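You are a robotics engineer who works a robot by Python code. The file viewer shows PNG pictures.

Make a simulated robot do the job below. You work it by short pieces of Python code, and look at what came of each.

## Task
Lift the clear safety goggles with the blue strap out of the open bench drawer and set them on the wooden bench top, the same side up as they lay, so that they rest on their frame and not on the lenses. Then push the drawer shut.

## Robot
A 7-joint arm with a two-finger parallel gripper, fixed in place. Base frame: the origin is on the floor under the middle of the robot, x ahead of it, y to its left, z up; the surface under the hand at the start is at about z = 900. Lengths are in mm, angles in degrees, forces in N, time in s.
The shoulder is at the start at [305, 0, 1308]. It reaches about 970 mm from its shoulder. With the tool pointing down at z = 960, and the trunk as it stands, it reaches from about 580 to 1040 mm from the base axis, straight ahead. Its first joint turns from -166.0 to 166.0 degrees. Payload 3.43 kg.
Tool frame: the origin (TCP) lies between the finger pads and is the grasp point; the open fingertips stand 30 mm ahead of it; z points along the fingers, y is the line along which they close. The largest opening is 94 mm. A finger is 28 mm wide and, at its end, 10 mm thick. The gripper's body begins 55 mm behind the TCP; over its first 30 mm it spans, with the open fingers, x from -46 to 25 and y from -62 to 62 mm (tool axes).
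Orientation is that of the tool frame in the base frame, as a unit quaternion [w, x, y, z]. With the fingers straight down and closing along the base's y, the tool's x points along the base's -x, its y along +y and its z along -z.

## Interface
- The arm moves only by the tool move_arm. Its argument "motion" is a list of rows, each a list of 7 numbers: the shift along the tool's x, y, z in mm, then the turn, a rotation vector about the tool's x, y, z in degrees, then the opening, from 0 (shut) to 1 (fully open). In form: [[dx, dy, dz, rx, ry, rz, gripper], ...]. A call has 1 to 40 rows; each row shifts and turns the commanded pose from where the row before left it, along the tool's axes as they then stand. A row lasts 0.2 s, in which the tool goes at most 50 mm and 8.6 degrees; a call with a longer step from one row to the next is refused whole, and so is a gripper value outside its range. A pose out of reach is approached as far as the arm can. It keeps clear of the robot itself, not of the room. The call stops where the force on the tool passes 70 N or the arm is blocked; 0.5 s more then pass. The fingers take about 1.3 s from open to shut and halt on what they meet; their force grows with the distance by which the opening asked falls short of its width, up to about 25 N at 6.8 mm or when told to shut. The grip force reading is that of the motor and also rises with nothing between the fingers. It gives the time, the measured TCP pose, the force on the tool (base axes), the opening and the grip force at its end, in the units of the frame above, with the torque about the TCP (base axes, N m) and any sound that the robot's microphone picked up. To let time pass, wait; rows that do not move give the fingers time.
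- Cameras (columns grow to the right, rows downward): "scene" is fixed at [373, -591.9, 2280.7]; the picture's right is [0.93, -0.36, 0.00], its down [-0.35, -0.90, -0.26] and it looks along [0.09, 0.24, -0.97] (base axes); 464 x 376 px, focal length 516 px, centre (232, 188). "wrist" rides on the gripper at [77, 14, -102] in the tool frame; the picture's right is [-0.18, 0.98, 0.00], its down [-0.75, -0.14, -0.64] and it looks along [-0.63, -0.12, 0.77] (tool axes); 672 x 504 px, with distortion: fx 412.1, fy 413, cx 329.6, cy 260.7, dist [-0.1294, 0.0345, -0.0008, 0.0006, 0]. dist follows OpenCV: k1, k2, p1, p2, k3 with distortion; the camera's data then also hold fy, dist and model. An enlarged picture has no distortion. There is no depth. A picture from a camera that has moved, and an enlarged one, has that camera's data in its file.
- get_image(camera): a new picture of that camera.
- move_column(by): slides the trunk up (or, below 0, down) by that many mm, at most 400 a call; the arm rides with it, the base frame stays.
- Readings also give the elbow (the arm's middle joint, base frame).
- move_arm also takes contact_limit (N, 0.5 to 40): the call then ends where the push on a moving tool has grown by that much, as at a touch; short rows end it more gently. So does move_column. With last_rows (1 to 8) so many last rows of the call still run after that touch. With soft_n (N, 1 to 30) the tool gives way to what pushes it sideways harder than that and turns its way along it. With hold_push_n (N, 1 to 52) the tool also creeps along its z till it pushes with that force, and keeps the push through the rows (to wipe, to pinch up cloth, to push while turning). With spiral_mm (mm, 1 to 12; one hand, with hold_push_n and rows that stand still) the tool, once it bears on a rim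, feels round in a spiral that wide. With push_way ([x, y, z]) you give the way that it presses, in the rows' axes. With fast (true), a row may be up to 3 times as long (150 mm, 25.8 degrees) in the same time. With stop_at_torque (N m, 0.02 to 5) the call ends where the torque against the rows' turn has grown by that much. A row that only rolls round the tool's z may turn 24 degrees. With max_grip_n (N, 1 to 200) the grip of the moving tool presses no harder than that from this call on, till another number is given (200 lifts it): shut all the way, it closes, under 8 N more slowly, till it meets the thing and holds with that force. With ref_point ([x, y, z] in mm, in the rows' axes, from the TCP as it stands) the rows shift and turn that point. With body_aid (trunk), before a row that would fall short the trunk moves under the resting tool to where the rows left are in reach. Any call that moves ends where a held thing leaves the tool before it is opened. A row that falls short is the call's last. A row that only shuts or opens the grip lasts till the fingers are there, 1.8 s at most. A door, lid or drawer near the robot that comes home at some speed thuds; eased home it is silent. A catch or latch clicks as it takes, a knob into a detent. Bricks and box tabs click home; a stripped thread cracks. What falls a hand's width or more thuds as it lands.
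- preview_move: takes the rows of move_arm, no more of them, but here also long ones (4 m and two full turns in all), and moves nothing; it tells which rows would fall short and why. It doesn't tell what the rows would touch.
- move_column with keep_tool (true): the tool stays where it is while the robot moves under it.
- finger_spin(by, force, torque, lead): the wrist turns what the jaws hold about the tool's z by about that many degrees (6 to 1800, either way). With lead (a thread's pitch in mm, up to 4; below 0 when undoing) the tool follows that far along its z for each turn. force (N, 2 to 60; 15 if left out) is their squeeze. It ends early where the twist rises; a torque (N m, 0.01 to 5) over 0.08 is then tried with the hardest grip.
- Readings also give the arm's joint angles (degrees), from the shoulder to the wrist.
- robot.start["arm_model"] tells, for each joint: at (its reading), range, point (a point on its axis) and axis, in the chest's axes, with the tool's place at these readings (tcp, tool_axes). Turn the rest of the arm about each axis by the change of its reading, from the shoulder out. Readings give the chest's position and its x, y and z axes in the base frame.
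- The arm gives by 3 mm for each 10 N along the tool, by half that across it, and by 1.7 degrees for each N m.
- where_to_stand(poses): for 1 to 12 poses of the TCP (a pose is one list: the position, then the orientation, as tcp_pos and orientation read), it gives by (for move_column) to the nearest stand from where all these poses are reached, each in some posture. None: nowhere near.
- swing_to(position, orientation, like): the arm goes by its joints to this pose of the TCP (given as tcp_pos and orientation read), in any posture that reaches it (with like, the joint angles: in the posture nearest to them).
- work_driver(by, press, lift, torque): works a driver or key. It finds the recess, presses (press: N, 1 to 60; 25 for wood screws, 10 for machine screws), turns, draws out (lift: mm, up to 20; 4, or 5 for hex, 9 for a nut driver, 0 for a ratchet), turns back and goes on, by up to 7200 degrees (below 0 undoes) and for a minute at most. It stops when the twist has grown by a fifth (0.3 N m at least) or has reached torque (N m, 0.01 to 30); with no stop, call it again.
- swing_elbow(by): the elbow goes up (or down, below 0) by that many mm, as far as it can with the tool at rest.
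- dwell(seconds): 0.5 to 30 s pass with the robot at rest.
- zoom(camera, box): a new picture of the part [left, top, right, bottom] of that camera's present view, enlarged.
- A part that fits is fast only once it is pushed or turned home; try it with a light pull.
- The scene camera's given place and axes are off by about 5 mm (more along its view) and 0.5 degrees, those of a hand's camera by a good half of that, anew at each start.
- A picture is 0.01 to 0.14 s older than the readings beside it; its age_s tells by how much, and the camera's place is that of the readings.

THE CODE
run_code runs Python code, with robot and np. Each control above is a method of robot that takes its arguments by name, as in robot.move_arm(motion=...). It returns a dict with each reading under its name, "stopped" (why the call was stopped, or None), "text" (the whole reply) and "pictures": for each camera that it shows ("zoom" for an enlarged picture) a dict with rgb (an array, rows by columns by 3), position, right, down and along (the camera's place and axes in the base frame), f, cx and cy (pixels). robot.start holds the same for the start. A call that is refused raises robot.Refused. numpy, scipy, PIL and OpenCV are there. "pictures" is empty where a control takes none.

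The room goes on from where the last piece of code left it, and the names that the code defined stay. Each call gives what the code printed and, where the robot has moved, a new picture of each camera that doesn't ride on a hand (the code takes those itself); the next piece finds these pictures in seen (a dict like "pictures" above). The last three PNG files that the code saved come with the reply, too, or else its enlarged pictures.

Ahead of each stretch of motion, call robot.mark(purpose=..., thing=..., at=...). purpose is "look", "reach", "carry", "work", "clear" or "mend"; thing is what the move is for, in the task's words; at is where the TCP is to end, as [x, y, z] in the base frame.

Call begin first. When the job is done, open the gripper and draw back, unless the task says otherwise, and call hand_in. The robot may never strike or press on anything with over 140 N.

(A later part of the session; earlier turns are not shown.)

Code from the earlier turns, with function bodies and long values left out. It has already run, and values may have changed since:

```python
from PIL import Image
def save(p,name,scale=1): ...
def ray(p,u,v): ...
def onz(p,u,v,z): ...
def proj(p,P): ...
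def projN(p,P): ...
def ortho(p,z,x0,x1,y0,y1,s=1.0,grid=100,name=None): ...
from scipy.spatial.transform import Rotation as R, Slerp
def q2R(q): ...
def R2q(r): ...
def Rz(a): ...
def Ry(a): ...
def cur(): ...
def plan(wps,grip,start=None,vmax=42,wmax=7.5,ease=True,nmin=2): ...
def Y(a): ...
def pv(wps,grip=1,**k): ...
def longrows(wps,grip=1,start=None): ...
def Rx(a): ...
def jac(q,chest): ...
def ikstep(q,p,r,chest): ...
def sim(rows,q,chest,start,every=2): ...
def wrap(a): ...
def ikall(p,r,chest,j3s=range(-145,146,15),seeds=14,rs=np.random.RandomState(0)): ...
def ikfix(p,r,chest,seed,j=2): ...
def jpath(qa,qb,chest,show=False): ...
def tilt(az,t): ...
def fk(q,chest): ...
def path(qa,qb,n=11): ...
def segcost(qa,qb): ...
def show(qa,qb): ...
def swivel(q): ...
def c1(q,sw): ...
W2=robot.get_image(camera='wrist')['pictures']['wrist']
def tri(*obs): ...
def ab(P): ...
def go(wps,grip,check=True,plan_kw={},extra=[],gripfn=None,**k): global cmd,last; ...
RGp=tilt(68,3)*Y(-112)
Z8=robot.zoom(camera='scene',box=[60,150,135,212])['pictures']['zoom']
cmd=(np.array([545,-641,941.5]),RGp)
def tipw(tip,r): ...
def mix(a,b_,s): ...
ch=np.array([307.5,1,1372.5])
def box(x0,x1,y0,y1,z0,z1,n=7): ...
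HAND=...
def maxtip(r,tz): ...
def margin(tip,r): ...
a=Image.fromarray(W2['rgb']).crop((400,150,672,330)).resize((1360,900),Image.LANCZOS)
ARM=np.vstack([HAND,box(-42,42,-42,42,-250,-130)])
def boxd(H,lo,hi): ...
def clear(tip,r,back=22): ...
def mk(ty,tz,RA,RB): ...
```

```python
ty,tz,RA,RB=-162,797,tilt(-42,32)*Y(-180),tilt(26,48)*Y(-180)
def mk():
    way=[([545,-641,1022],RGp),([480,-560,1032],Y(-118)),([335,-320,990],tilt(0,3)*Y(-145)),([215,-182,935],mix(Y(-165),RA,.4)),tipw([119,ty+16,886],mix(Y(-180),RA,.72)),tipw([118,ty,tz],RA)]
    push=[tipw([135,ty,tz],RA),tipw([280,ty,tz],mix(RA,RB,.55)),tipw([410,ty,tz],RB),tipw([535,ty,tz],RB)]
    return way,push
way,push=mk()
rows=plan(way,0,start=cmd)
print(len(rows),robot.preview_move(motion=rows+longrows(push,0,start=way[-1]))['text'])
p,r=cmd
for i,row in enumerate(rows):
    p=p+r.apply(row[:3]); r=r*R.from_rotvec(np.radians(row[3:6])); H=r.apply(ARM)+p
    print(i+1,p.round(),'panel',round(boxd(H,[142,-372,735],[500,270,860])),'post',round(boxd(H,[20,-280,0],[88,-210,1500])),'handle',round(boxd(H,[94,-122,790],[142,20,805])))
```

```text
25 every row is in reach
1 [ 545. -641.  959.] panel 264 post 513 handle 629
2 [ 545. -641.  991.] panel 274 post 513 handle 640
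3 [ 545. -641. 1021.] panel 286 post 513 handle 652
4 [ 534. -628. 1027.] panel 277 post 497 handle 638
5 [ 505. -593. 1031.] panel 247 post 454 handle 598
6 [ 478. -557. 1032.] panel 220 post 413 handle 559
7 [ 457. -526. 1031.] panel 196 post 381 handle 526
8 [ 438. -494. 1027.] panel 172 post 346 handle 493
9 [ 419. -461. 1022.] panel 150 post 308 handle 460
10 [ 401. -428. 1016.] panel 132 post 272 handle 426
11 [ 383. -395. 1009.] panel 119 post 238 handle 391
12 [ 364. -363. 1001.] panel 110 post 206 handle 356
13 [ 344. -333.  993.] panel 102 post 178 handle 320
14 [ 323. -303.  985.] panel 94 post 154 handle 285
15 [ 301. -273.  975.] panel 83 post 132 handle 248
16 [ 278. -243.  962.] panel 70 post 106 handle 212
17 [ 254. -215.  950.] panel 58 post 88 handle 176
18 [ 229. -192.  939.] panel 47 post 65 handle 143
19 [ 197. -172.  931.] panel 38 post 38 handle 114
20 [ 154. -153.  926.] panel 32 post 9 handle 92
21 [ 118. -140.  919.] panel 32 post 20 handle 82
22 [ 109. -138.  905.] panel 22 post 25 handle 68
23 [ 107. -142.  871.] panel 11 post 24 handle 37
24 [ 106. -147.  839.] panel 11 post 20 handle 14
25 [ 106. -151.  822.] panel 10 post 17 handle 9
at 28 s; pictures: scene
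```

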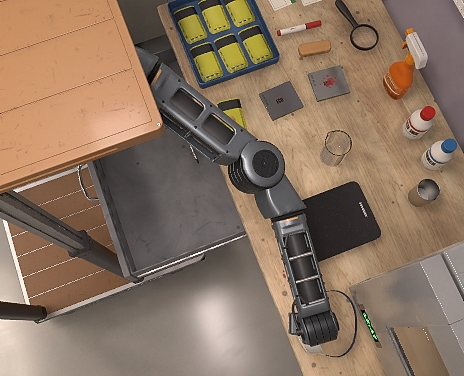

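```python
robot.mark(purpose='clear',thing='clear safety goggles with the blue strap',at=[545,-641,1025])
rows=[[0,0,0,0,0,0,0.9]]+plan([([545,-641,1025],RGp)],0.9,start=cmd,vmax=35)
last=robot.move_arm(motion=rows); print(last['stopped'],last['tcp_pos'],last['contact_force'],last['width'])
cmd=(np.array([545,-641,1025.]),RGp)
W7=robot.get_image(camera='wrist')['pictures']['wrist']; save(W7,'w7.png',1.5)
if last['stopped'] is None:
    robot.mark(purpose='reach',thing='drawer',at=[106,-151,822])
    go([([480,-560,1032],Y(-118)),([335,-315,990],tilt(0,3)*Y(-145)),([212,-170,933],mix(Y(-165),RA,.4)),tipw([119,ty+18,888],mix(Y(-180),RA,.72))],0,gripfn=lambda i,n: max(0,0.9-0.09*max(0,i-3)))
    W8=robot.get_image(camera='wrist')['pictures']['wrist']; save(W8,'w8.png',2)
    Z11=robot.zoom(camera='scene',box=[270,262,410,376])['pictures']['zoom']; save(Z11,'z11.png',2)
```

```text
None [543.5, -641.9, 1024.3] [0.2, 0.1, 0.4] 84.1
19 rows None
time: 35.1
tcp_pos: [110.2, -134.5, 918.4]
orientation: [0.132, 0.98, -0.001, 0.147]
contact_force: [-0.1, -0.5, -0.4]
moment: [0.01, -0.01, -0.02]
width: 28.0
grip_force: 0.0
joint angles: [81.5, 54.8, 126.0, 132.9, -42.8, -115.2, -45.3]
elbow: [320.6, -313.1, 1124.0]
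joints allow a turn about the tool's z of: [50.0, -120.0]
trunk travel left (down, up): [-488.0, 2.0]
chest position: [306.9, -0.5, 1371.3]
chest axes: [[1.0, 0.0001, -0.0009], [-0.0001, 1.0, 0.0004], [0.0009, -0.0004, 1.0]]
at 36 s; pictures: scene, w7.png, w8.png, z11.png
```

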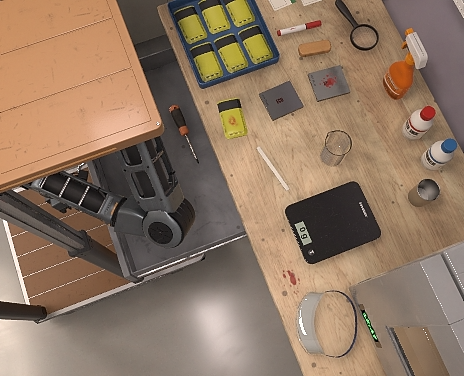

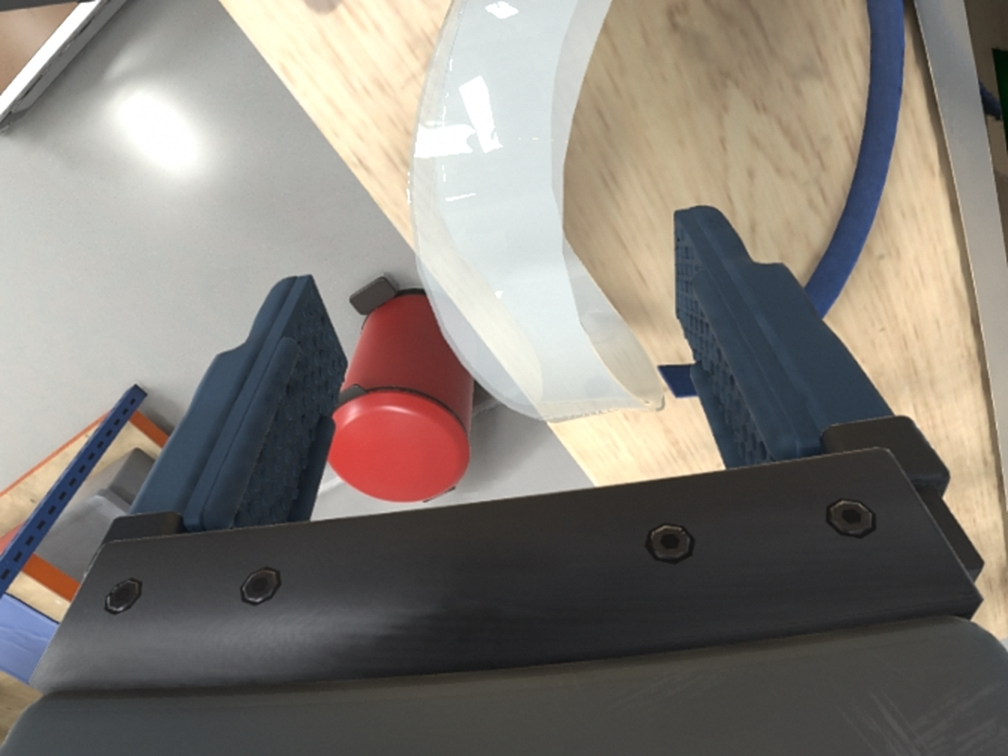

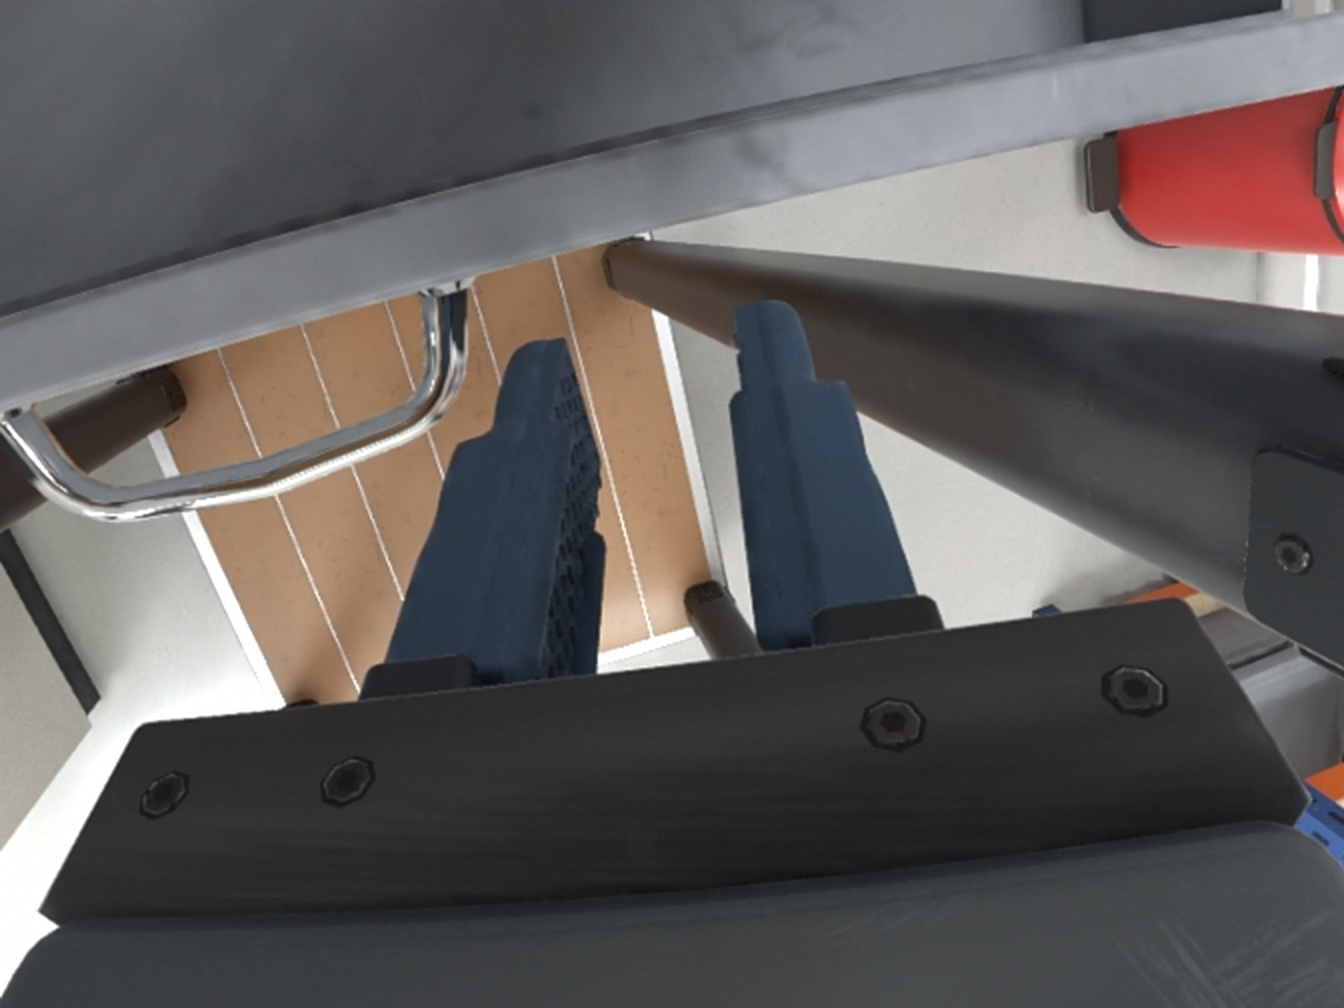

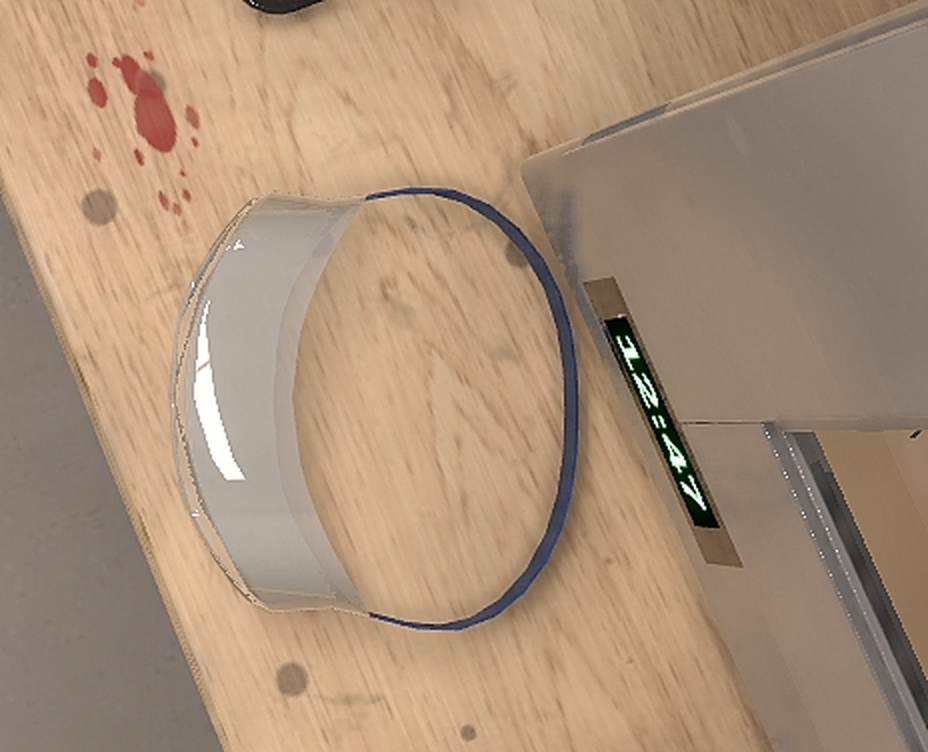

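```python
for z in (850,858,866):
    print(z,'outer',[onz(W8,u/2,v/2,z) for u,v in [(200,352),(560,255),(900,167)]],'inner',[onz(W8,u/2,v/2,z) for u,v in [(200,258),(560,162),(900,84)]])
print('handle apex',tri((W8,272/2,474/2),(Z8,270/2,405/2)),'leg',[onz(W8,468/2,320/2,z) for z in (797,810,825)],'apex',[onz(W8,275/2,494/2,z) for z in (797,810,825)], 'left leg',[onz(W8,22/2,420/2,z) for z in (797,810,825)])
r=robot.get_image(camera='wrist'); save(r['pictures']['wrist'],'w9.png'); print(r['text'])
down=[tipw([118,ty,tz],RA)]
print(robot.preview_move(motion=plan(down,0,start=cmd,vmax=25)+longrows(push,0,start=down[-1]))['text'])
```

```text
850 outer [array([143.9, -53.8, 850. ]), array([ 143.6, -134.9,  850. ]), array([ 145.4, -217.4,  850. ])] inner [array([162.3, -61. , 850. ]), array([ 162.5, -139.8,  850. ]), array([ 163.6, -220.1,  850. ])]
858 outer [array([144.3, -56.6, 858. ]), array([ 144. , -134.3,  858. ]), array([ 145.8, -213.3,  858. ])] inner [array([162. , -63.6, 858. ]), array([ 162.1, -139. ,  858. ]), array([ 163.1, -215.9,  858. ])]
866 outer [array([144.7, -59.5, 866. ]), array([ 144.4, -133.7,  866. ]), array([ 146.1, -209.2,  866. ])] inner [array([161.6, -66.1, 866. ]), array([ 161.7, -138.2,  866. ]), array([ 162.7, -211.7,  866. ])]
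handle apex (array([ 52.7,  37.1, 554.1]), 4.5) leg [array([ 129.7, -109. ,  797. ]), array([ 131. , -109.6,  810. ]), array([ 132.5, -110.3,  825. ])] apex [array([ 96.5, -39.8, 797. ]), array([ 99.6, -44.2, 810. ]), array([103.1, -49.2, 825. ])] left leg [array([137.3,  19.9, 797. ]), array([138.2,  12.3, 810. ]), array([139.2,   3.6, 825. ])]
taken
every row is in reach
at 36 s; pictures: scene, w9.png
```

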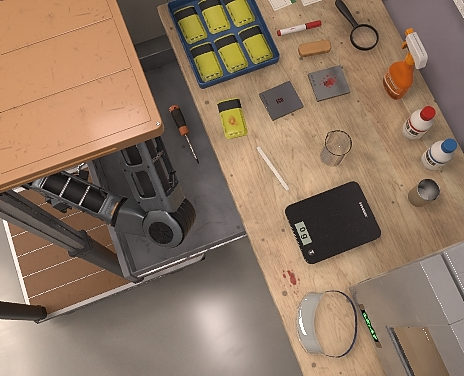

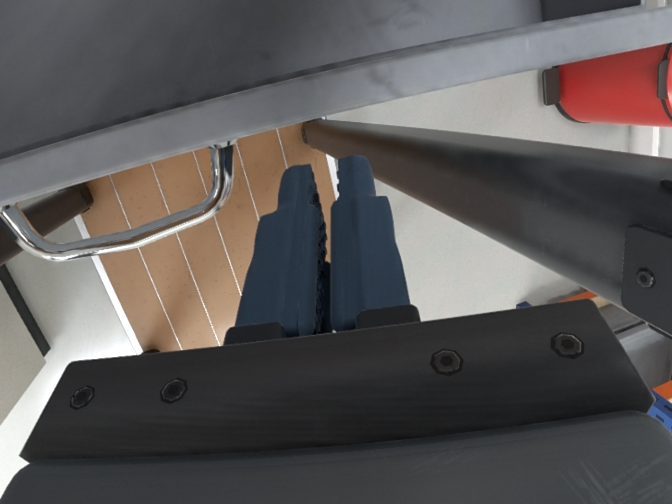

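```python
def pushR(x):
    s=np.clip((x-140)/(410-140),0,1); return mix(RA,RB,float(np.interp(s,[0,.52,1],[0,.55,1])))
def pushrows(xs):
    w=[tipw([x,ty,tz],pushR(x)) for x in xs]; return longrows(w,0,start=cmd),w[-1]
def tip(): p,r=cur(); return p+30*r.apply([0,0,1])
robot.mark(purpose='reach',thing='drawer',at=[106,-151,822])
go([tipw([120,ty,tz],RA)],0,plan_kw=dict(vmax=25),max_grip_n=200)
if last['stopped'] is None and np.linalg.norm(last['contact_force'])<4:
    robot.mark(purpose='work',thing='drawer',at=[495,-172,817])
    rows,end=pushrows(np.arange(124,153,4))
    last=robot.move_arm(motion=rows,contact_limit=25); print(last['stopped'],tip(),last['contact_force'])
    if last['stopped'] is None:
        cmd=end
        steps=np.array([3,6,9,12]+[15]*16+[12,9,6,3],float); xs=152+np.cumsum(steps)
        rows,end=pushrows(xs); t=robot.preview_move(motion=rows)['text']; print(xs[-1],t)
        if t.startswith('every'):
            last=robot.move_arm(motion=rows); cmd=end; print(last['text'],tip())
W10=robot.get_image(camera='wrist')['pictures']['wrist']; save(W10,'w10.png',2)
```

```text
6 rows None
time: 38.6
tcp_pos: [109.8, -148.9, 824.6]
orientation: [0.18, 0.963, -0.001, 0.202]
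contact_force: [0.5, 0.7, 0.1]
moment: [-0.01, 0.04, 0.01]
width: 0.8
grip_force: 0.0
joint angles: [92.9, 56.7, 133.9, 116.1, -43.6, -104.9, -50.3]
elbow: [260.1, -322.2, 1129.4]
joints allow a turn about the tool's z of: [0.0, -130.0]
trunk travel left (down, up): [-488.0, 2.0]
chest position: [306.6, -0.7, 1372.6]
chest axes: [[1.0, 0.0, -0.0008], [0.0, 1.0, 0.0004], [0.0008, -0.0004, 1.0]]
None [ 152.5 -159.8  799.6] [-3.6, -1.3, -0.8]
452.0 every row is in reach
time: 45.6
tcp_pos: [432.7, -172.7, 817.8]
orientation: [-0.179, 0.913, -0.003, 0.366]
contact_force: [-2.3, -0.3, 1.6]
moment: [-0.02, 0.03, -0.02]
width: 0.0
grip_force: 19.3
joint angles: [31.0, 62.8, 146.6, 114.1, -50.8, -105.9, 6.7]
elbow: [588.6, -195.0, 1158.6]
joints allow a turn about the tool's z of: [160.0, -190.0]
trunk travel left (down, up): [-488.0, 2.0]
chest position: [306.9, -0.2, 1371.6]
chest axes: [[1.0, -0.0001, -0.0012], [0.0001, 1.0, 0.0004], [0.0012, -0.0004, 1.0]] [ 452.8 -163.   797.8]
at 46 s; pictures: scene, w10.png
```

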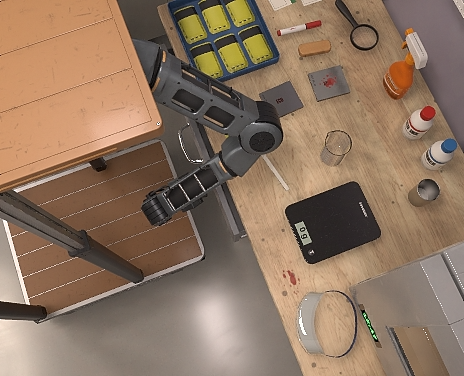

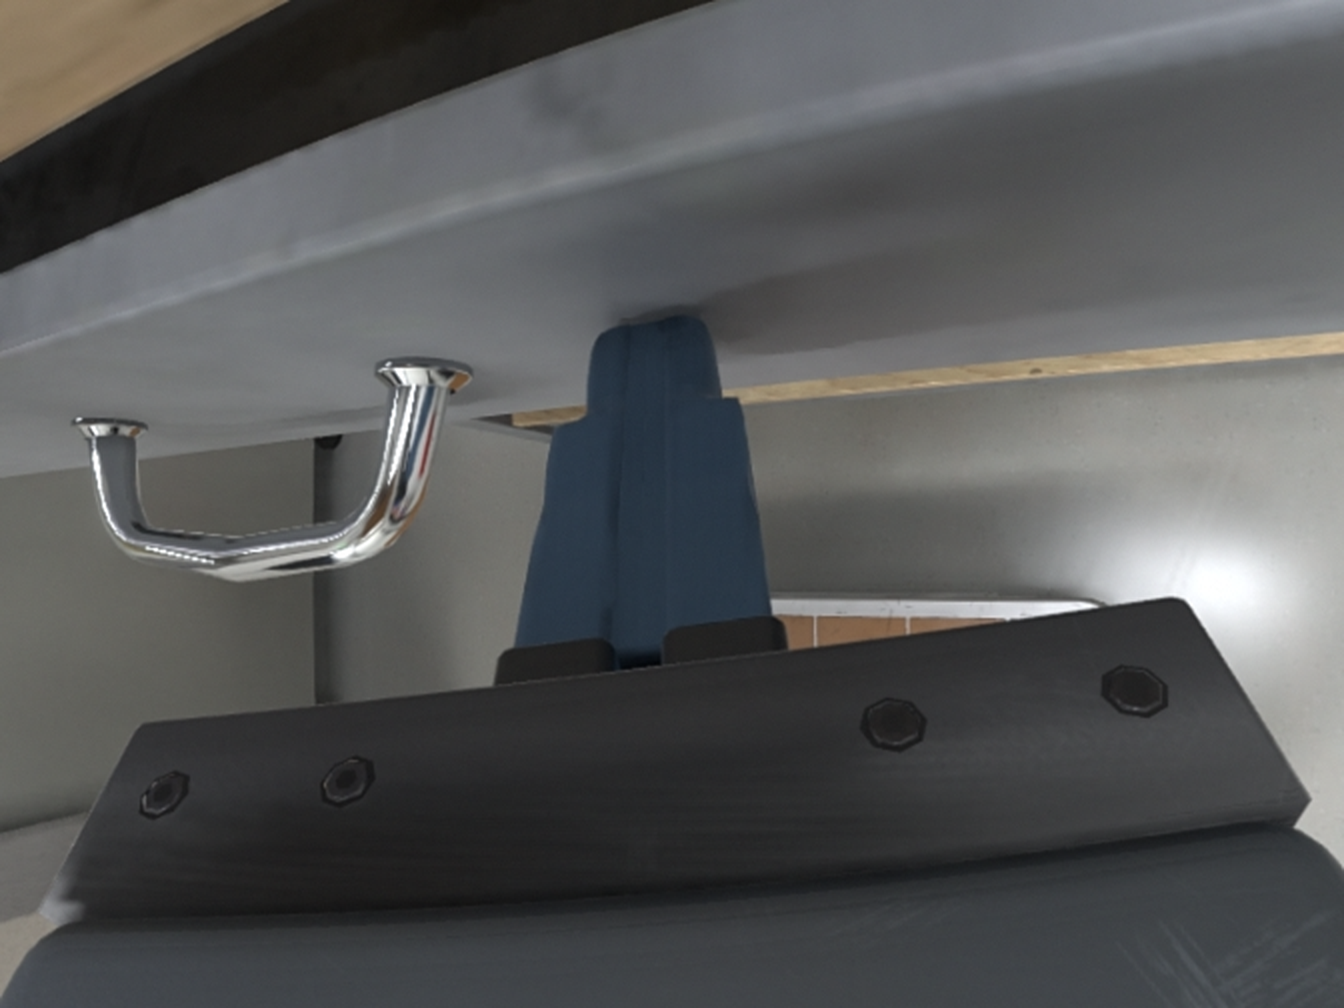

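```python
robot.mark(purpose='work',thing='drawer',at=[495,-172,817])
rows,end=pushrows(np.r_[np.arange(456,485,4),np.arange(487,540,3)]); t=robot.preview_move(motion=rows)['text']; print(t)
if t.startswith('every'):
    last=robot.move_arm(motion=rows,contact_limit=12); print(last['text'],tip())
    cmd=end if last['stopped'] is None else cur()
W11=robot.get_image(camera='wrist')['pictures']['wrist']; save(W11,'w11.png',2)
Z12=robot.zoom(camera='scene',box=[150,100,310,260])['pictures']['zoom']; save(Z12,'z12.png',2)
```

```text
every row is in reach
time: 51.6
tcp_pos: [513.2, -170.5, 817.8]
orientation: [-0.178, 0.912, -0.007, 0.371]
contact_force: [-1.9, 1.1, -1.5]
moment: [0.06, -0.11, -0.06]
width: 0.0
grip_force: 19.7
joint angles: [15.8, 64.4, 147.0, 113.0, -39.3, -106.7, 21.7]
elbow: [633.2, -115.8, 1170.5]
joints allow a turn about the tool's z of: [150.0, -210.0]
trunk travel left (down, up): [-488.0, 2.0]
chest position: [307.2, -0.0, 1372.0]
chest axes: [[1.0, 0.0001, -0.0014], [-0.0001, 1.0, 0.0002], [0.0014, -0.0002, 1.0]]
heard: click
stopped in row 26: the force on the tool changed by as much as was asked; the commanded pose now lies on the row's line, as far along as the tool got [ 533.6 -160.9  797.9]
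at 52 s; pictures: scene, w11.png, z12.png
```

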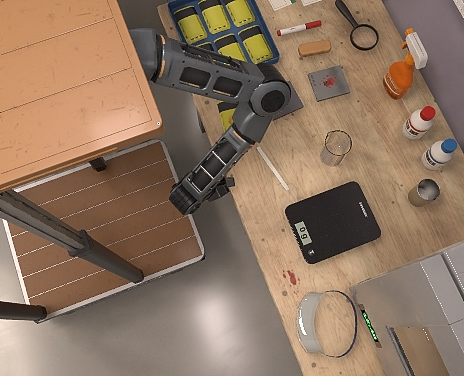

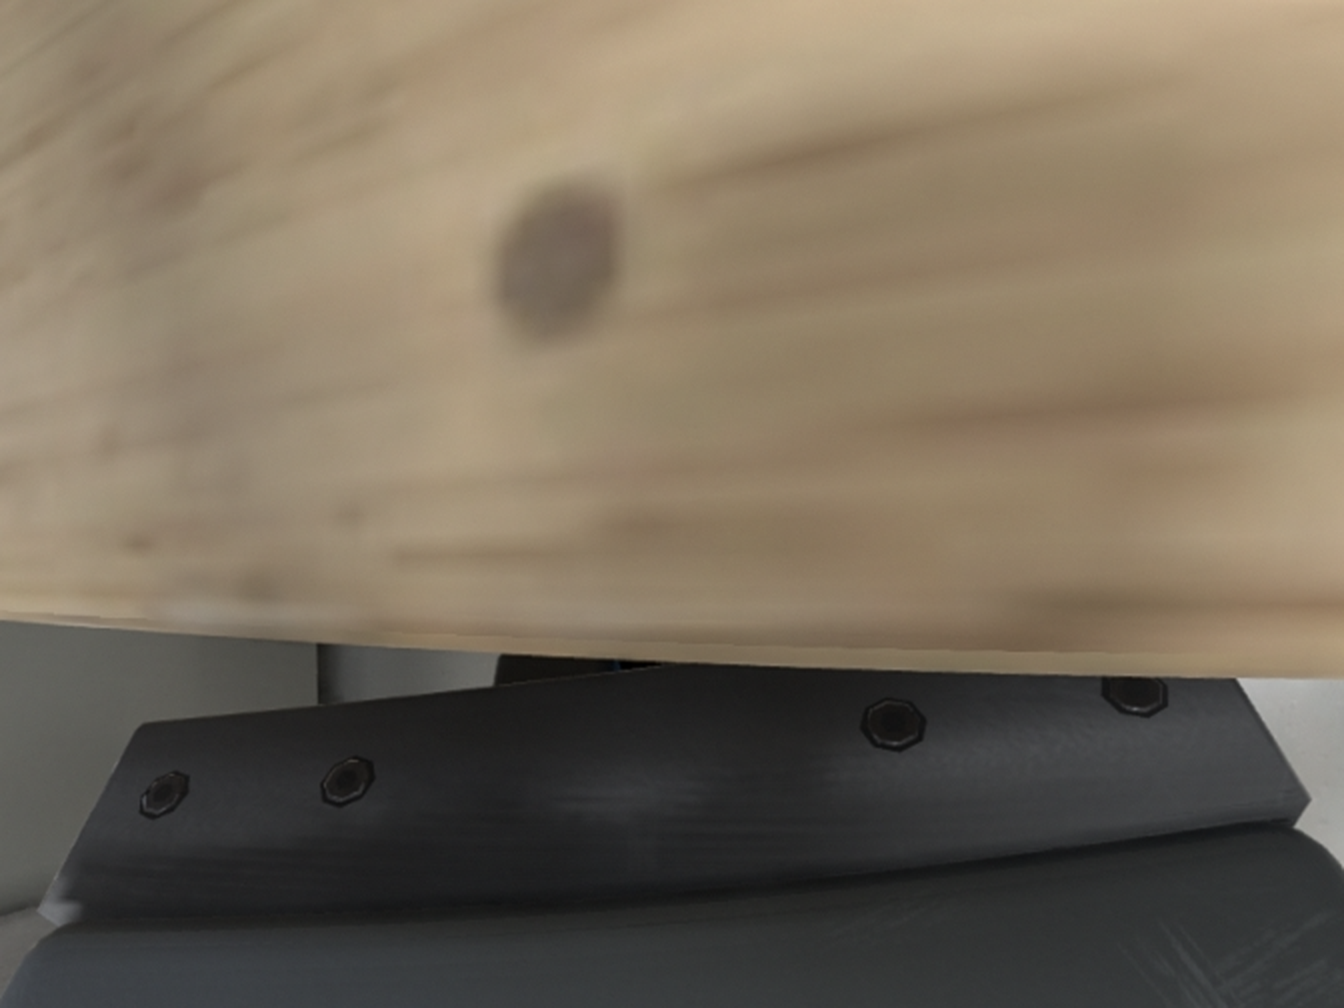

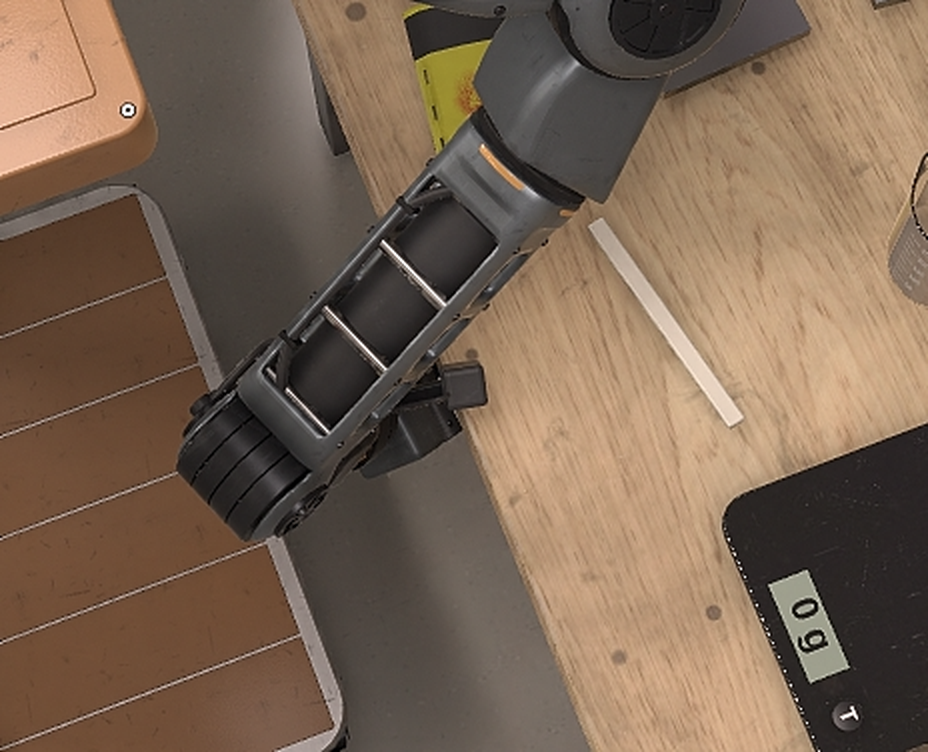

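```python
HAND=np.vstack([box(-14,14,-10,10,10,30),box(-14,14,-24,24,-55,10),box(-46,25,-62,62,-85,-55,12),box(-46,40,-62,62,-130,-85,12),box(30,98,-10,38,-135,-88,12)])
print('now',round(maxtip(cur()[1],798)))
out=[]
for tz_ in (785,798):
  for tl in (54,58,62):
    for az in (16,22,28):
      best=max((round(maxtip(tilt(az,tl)*Y(yw),tz_)),yw) for yw in (-200,-190,-180,-170,-160))
      r=tilt(az,tl)*Y(best[1])
      print(tz_,tl,az,best,[(y,float(margin([545,y,tz_],r)[0])) for y in (-162,-185,-210)])
```

```text
now 46
785 54 16 (58, -170) [(-162, -0.6), (-185, 0.8), (-210, 1.6)]
785 54 22 (49, -170) [(-162, -0.2), (-185, 2.1), (-210, 4.0)]
785 54 28 (43, -160) [(-162, 2.3), (-185, 2.3), (-210, 6.1)]
785 58 16 (62, -170) [(-162, -2.3), (-185, -1.5), (-210, 1.9)]
785 58 22 (56, -160) [(-162, -1.0), (-185, 1.0), (-210, 1.7)]
785 58 28 (49, -160) [(-162, -0.2), (-185, 3.3), (-210, 2.7)]
785 62 16 (65, -160) [(-162, -4.3), (-185, -1.2), (-210, -0.7)]
785 62 22 (60, -160) [(-162, -1.7), (-185, -1.2), (-210, 1.7)]
785 62 28 (52, -160) [(-162, 0.6), (-185, 0.1), (-210, 3.9)]
798 54 16 (58, -190) [(-162, -1.3), (-185, 1.1), (-210, 1.7)]
798 54 22 (54, -180) [(-162, 0.1), (-185, 1.0), (-210, 4.2)]
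798 54 28 (46, -170) [(-162, 2.4), (-185, 2.5), (-210, 5.3)]
798 58 16 (62, -180) [(-162, -2.0), (-185, -1.3), (-210, 0.9)]
798 58 22 (57, -180) [(-162, -2.0), (-185, 1.2), (-210, 0.8)]
798 58 28 (52, -170) [(-162, -0.0), (-185, 2.5), (-210, 2.7)]
798 62 16 (68, -180) [(-162, -4.1), (-185, -2.3), (-210, -0.6)]
798 62 22 (65, -170) [(-162, -1.6), (-185, -1.8), (-210, 1.8)]
798 62 28 (54, -170) [(-162, -0.3), (-185, 0.2), (-210, 3.3)]
at 52 s; pictures: none, as the robot has not moved
```

```python
for y_,RC in [(-200,tilt(18,60)*Y(-178)),(-215,tilt(18,60)*Y(-178)),(-235,tilt(16,59)*Y(-180))]:
    w1=tipw([530,y_,797],RC)
    r1=plan([tipw([528,(y_-161)/2,797.5],mix(cmd[1],RC,.5)),w1],0,start=cmd,vmax=15,wmax=4,ease=False)
    r2=longrows([tipw([x,y_,797],RC) for x in np.arange(532,555,2)],0,start=w1)
    t=robot.preview_move(motion=r1+r2)['text']; print(y_,round(maxtip(RC,797)),t)
    if t.startswith('every'): break
if t.startswith('every'):
    robot.mark(purpose='work',thing='drawer',at=[float(v) for v in tipw([540,y_,797],RC)[0]])
    last=robot.move_arm(motion=r1+r2,contact_limit=12); print(last['text'],tip())
    cmd=cur()
    H=cmd[1].apply(HAND)+cmd[0]; print('finger x',H[H[:,2]<858,0].max(),'body x',H[(H[:,2]>858)&(H[:,2]<904),0].max())
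    W12=robot.get_image(camera='wrist')['pictures']['wrist']; save(W12,'w12.png',1.5)
```

```text
-200 64 every row is in reach
time: 56.0
tcp_pos: [522.2, -209.7, 813.6]
orientation: [-0.148, 0.869, 0.018, 0.472]
contact_force: [-0.9, -0.3, -0.6]
moment: [-0.02, 0.05, -0.03]
width: 0.0
grip_force: 20.0
joint angles: [24.2, 61.4, 145.7, 104.6, -38.1, -113.7, 15.6]
elbow: [604.2, -157.2, 1150.4]
joints allow a turn about the tool's z of: [150.0, -190.0]
trunk travel left (down, up): [-488.0, 2.0]
chest position: [307.1, -0.2, 1371.4]
chest axes: [[1.0, 0.0, -0.0013], [0.0, 1.0, 0.0003], [0.0013, -0.0003, 1.0]]
stopped in row 16: the force on the tool changed by as much as was asked; the commanded pose now lies on the row's line, as far along as the tool got [ 546.6 -201.5  798.3]
finger x 556.1097316164304 body x 494.1197297958363
at 56 s; pictures: scene, w12.png
```

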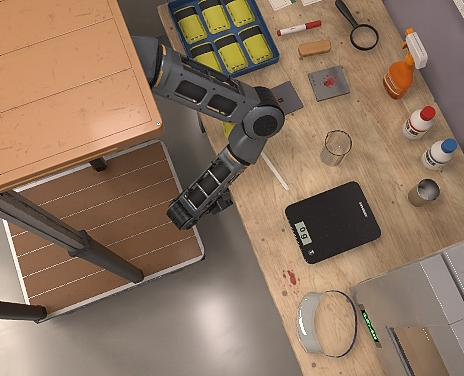

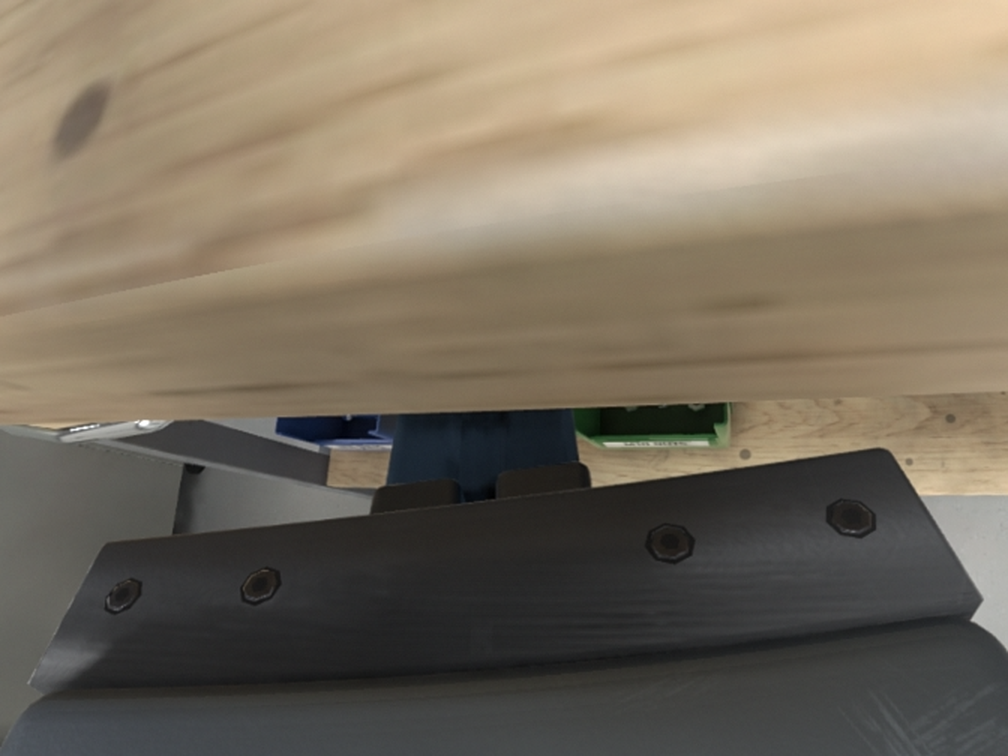

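```python
RD=tilt(12,58)*Y(-176)
robot.mark(purpose='clear',thing='drawer',at=[float(v) for v in tipw([410,-275,797],RD)[0]])
go([tipw([505,-218,798],RC),tipw([410,-275,797],RD)],1,plan_kw=dict(vmax=28),gripfn=lambda i,n: 0 if i<2 else 1)
W13=robot.get_image(camera='wrist')['pictures']['wrist']; save(W13,'w13.png',2)
S2=robot.get_image(camera='scene')['pictures']['scene']; save(S2,'s2.png',2.5)
```

```text
8 rows None
time: 58.0
tcp_pos: [382.0, -279.2, 811.8]
orientation: [-0.086, 0.873, 0.032, 0.479]
contact_force: [1.0, -0.5, -0.4]
moment: [0.0, -0.01, 0.0]
width: 93.4
grip_force: 0.0
joint angles: [50.1, 58.3, 136.3, 97.9, -51.8, -115.3, 0.5]
elbow: [495.2, -268.0, 1139.4]
joints allow a turn about the tool's z of: [180.0, -170.0]
trunk travel left (down, up): [-488.0, 2.0]
chest position: [306.8, -0.5, 1371.1]
chest axes: [[1.0, 0.0, -0.0012], [0.0, 1.0, 0.0006], [0.0012, -0.0006, 1.0]]
at 58 s; pictures: scene, w13.png, s2.png
```

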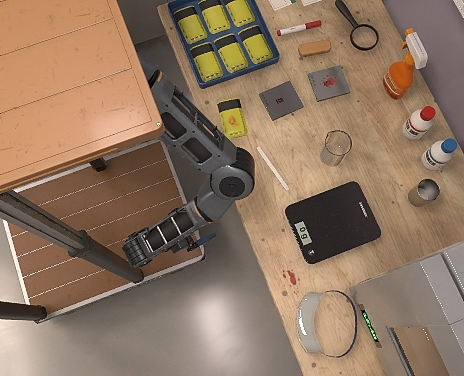

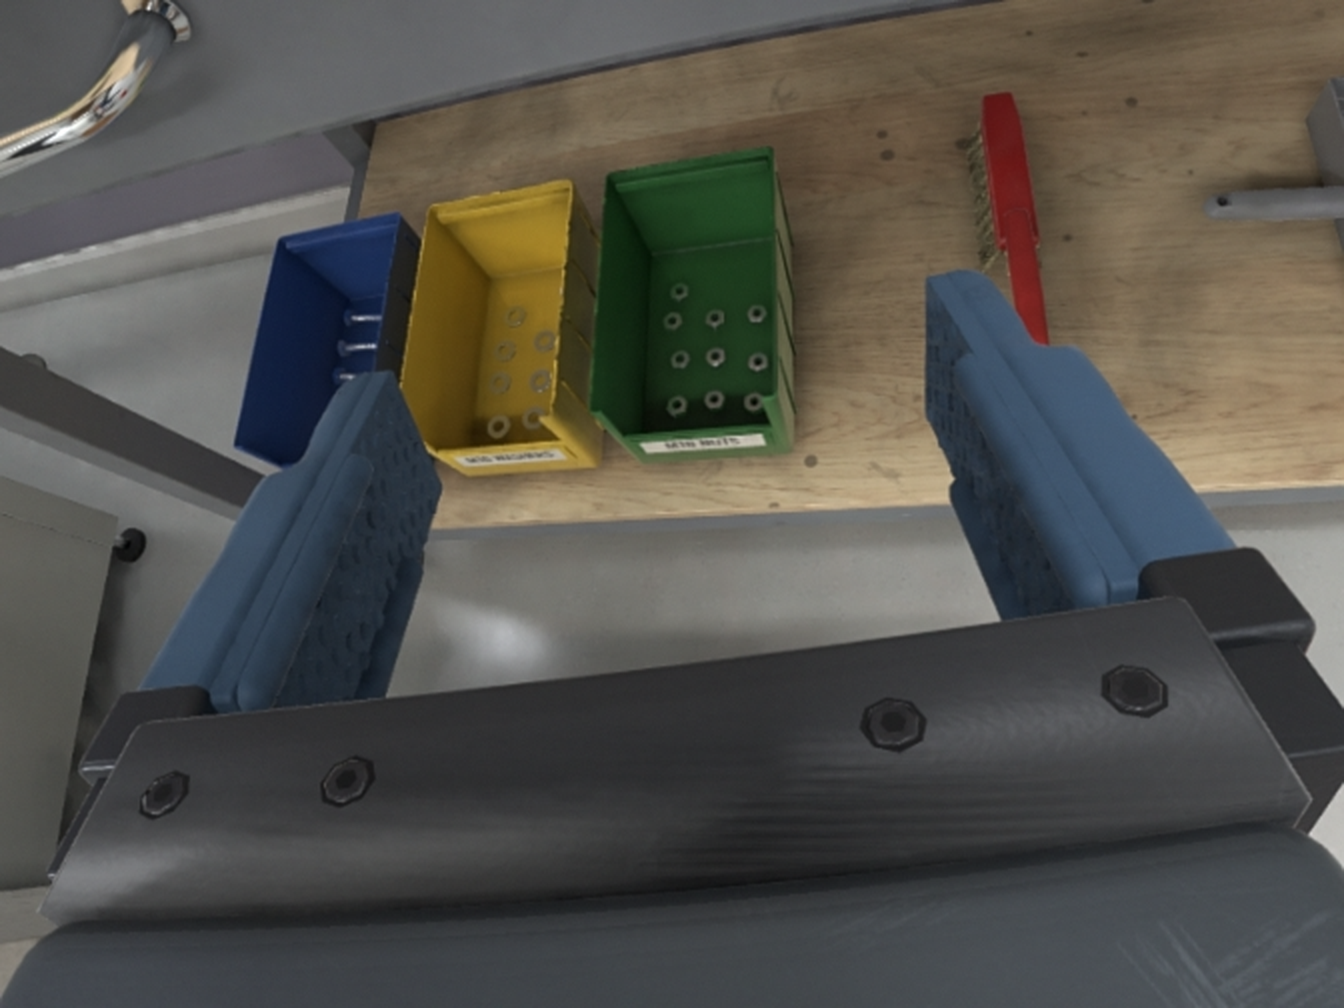

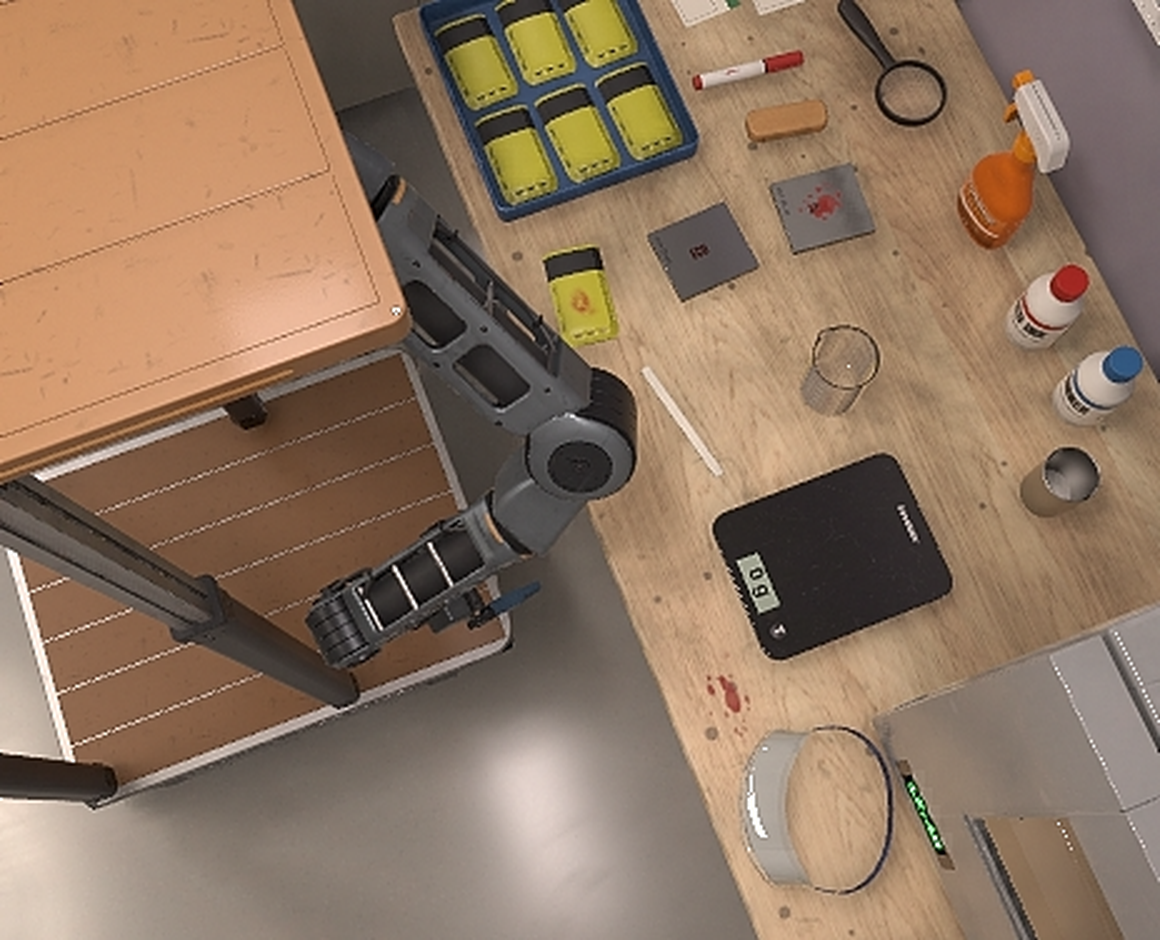

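```python
def onx(p,u,v,x):
    o,d=ray(p,u,v); return o+d*(x-o[0])/d[0]
f=onx(W10,424/2,370/2,463); print('foot before',f,'now',onz(W13,168/2,18/2,f[2]))
e=onx(W10,1000/2,362/2,463); e2=onx(W10,200/2,450/2,463); print('bottom edge before',e,e2,'now',onz(W13,650/2,53/2,e[2]),onz(W13,200/2,158/2,e2[2]))
print('handle in W12',onz(W12,150/1.5,430/1.5,f[2]),'handle corner in W10',onz(W10,350/2,562/2,f[2]),'W13',onz(W13,100/2,130/2,f[2]))
print('camera at the press',W12['position'])
Z13=robot.zoom(camera='scene',box=[270,262,410,376])['pictures']['zoom']; save(Z13,'z13.png',2)
Z14=robot.zoom(camera='wrist',box=[0,0,240,180])['pictures']['zoom']; save(Z14,'z14.png',1.5)
```

```text
foot before [ 463.  -108.   800.6] now [ 548.2 -113.5  800.6]
bottom edge before [ 463.  -219.7  746.9] [463.   55.4 746.1] now [ 546.1 -252.1  746.9] [548.1 -74.4 746.1]
handle in W12 [510.5 -86.5 800.6] handle corner in W10 [421.9 -85.6 800.6] W13 [508.8 -99.6 800.6]
camera at the press [ 482.3 -258.   925.3]
at 58 s; pictures: z13.png, z14.png
```

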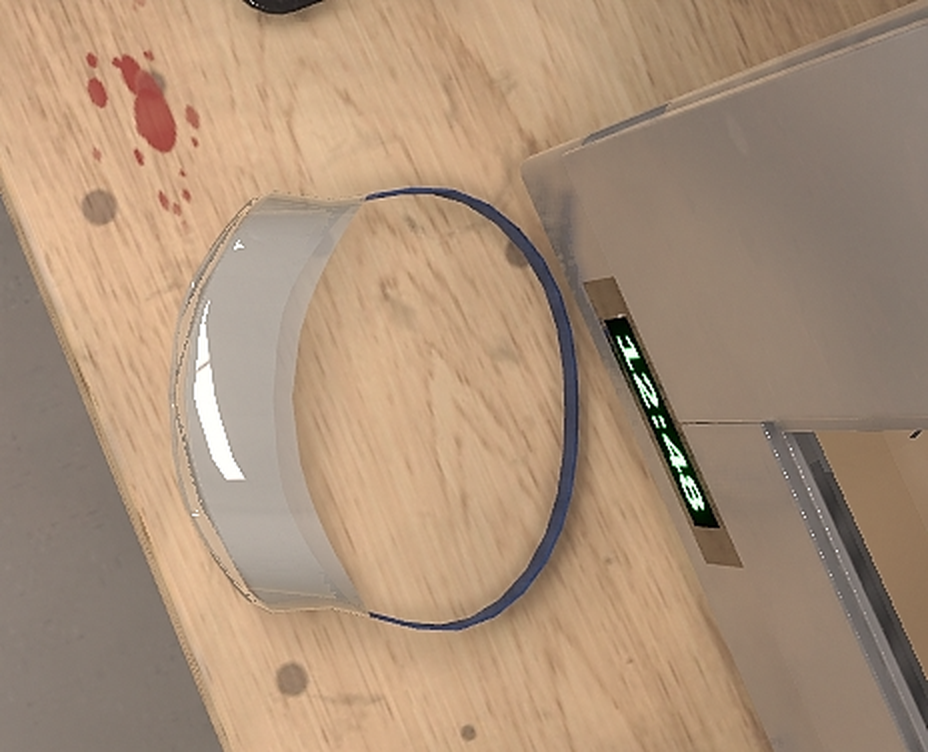

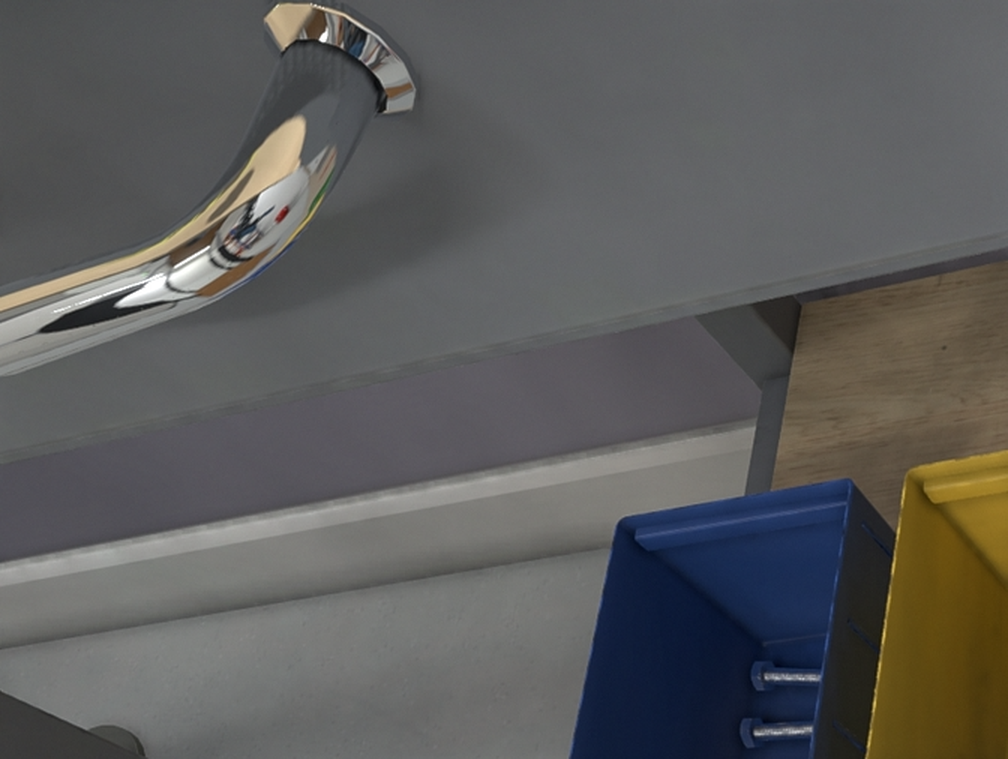

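```python
for z in (792,795,798,801):
    a=onz(W10,424/2,370/2,z); b_=onz(Z14,345/1.5,58/1.5,z); print(z,a,b_,b_-a)
for z in (732,737,742):
    print(z,onz(W10,1000/2,362/2,z)[0],onz(W13,650/2,53/2,z)[0],onz(W10,200/2,450/2,z)[0],onz(W13,200/2,158/2,z)[0])
for z in (795,):
    print('bar front at press',[onz(W12,u/1.5,v/1.5,z) for u,v in [(68,442),(140,435)]],'now',[onz(Z14,u/1.5,v/1.5,z) for u,v in [(2,376),(180,317)]],'W10',[onz(W10,u/2,v/2,z) for u,v in [(235,582),(340,567)]])
```

```text
792 [ 465.5 -100.1  792. ] [564.6 -94.9 792. ] [99.1  5.2  0. ]
795 [ 464.7 -102.9  795. ] [559.8 -99.7 795. ] [95.1  3.2  0. ]
798 [ 463.8 -105.6  798. ] [ 554.9 -104.5  798. ] [91.1  1.1  0. ]
801 [ 462.9 -108.4  801. ] [ 550.  -109.3  801. ] [87.1 -0.9  0. ]
732 466.1426077836728 562.8726605118101 465.95414402048584 563.9573903373221
737 465.0903560991879 557.2654502658169 464.9065758291219 558.3227046651508
742 464.03810441470296 551.6582400198238 463.85900763775794 552.6880189929796
bar front at press [array([507.7, -33.3, 795. ]), array([510.1, -74.2, 795. ])] now [array([508.8, -41.7, 795. ]), array([512.5, -79.6, 795. ])] W10 [array([416.5, -35.5, 795. ]), array([420.6, -76.1, 795. ])]
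at 58 s; pictures: none, as the robot has not moved
```

Request:
hand_in()

```text
Handed in.
```

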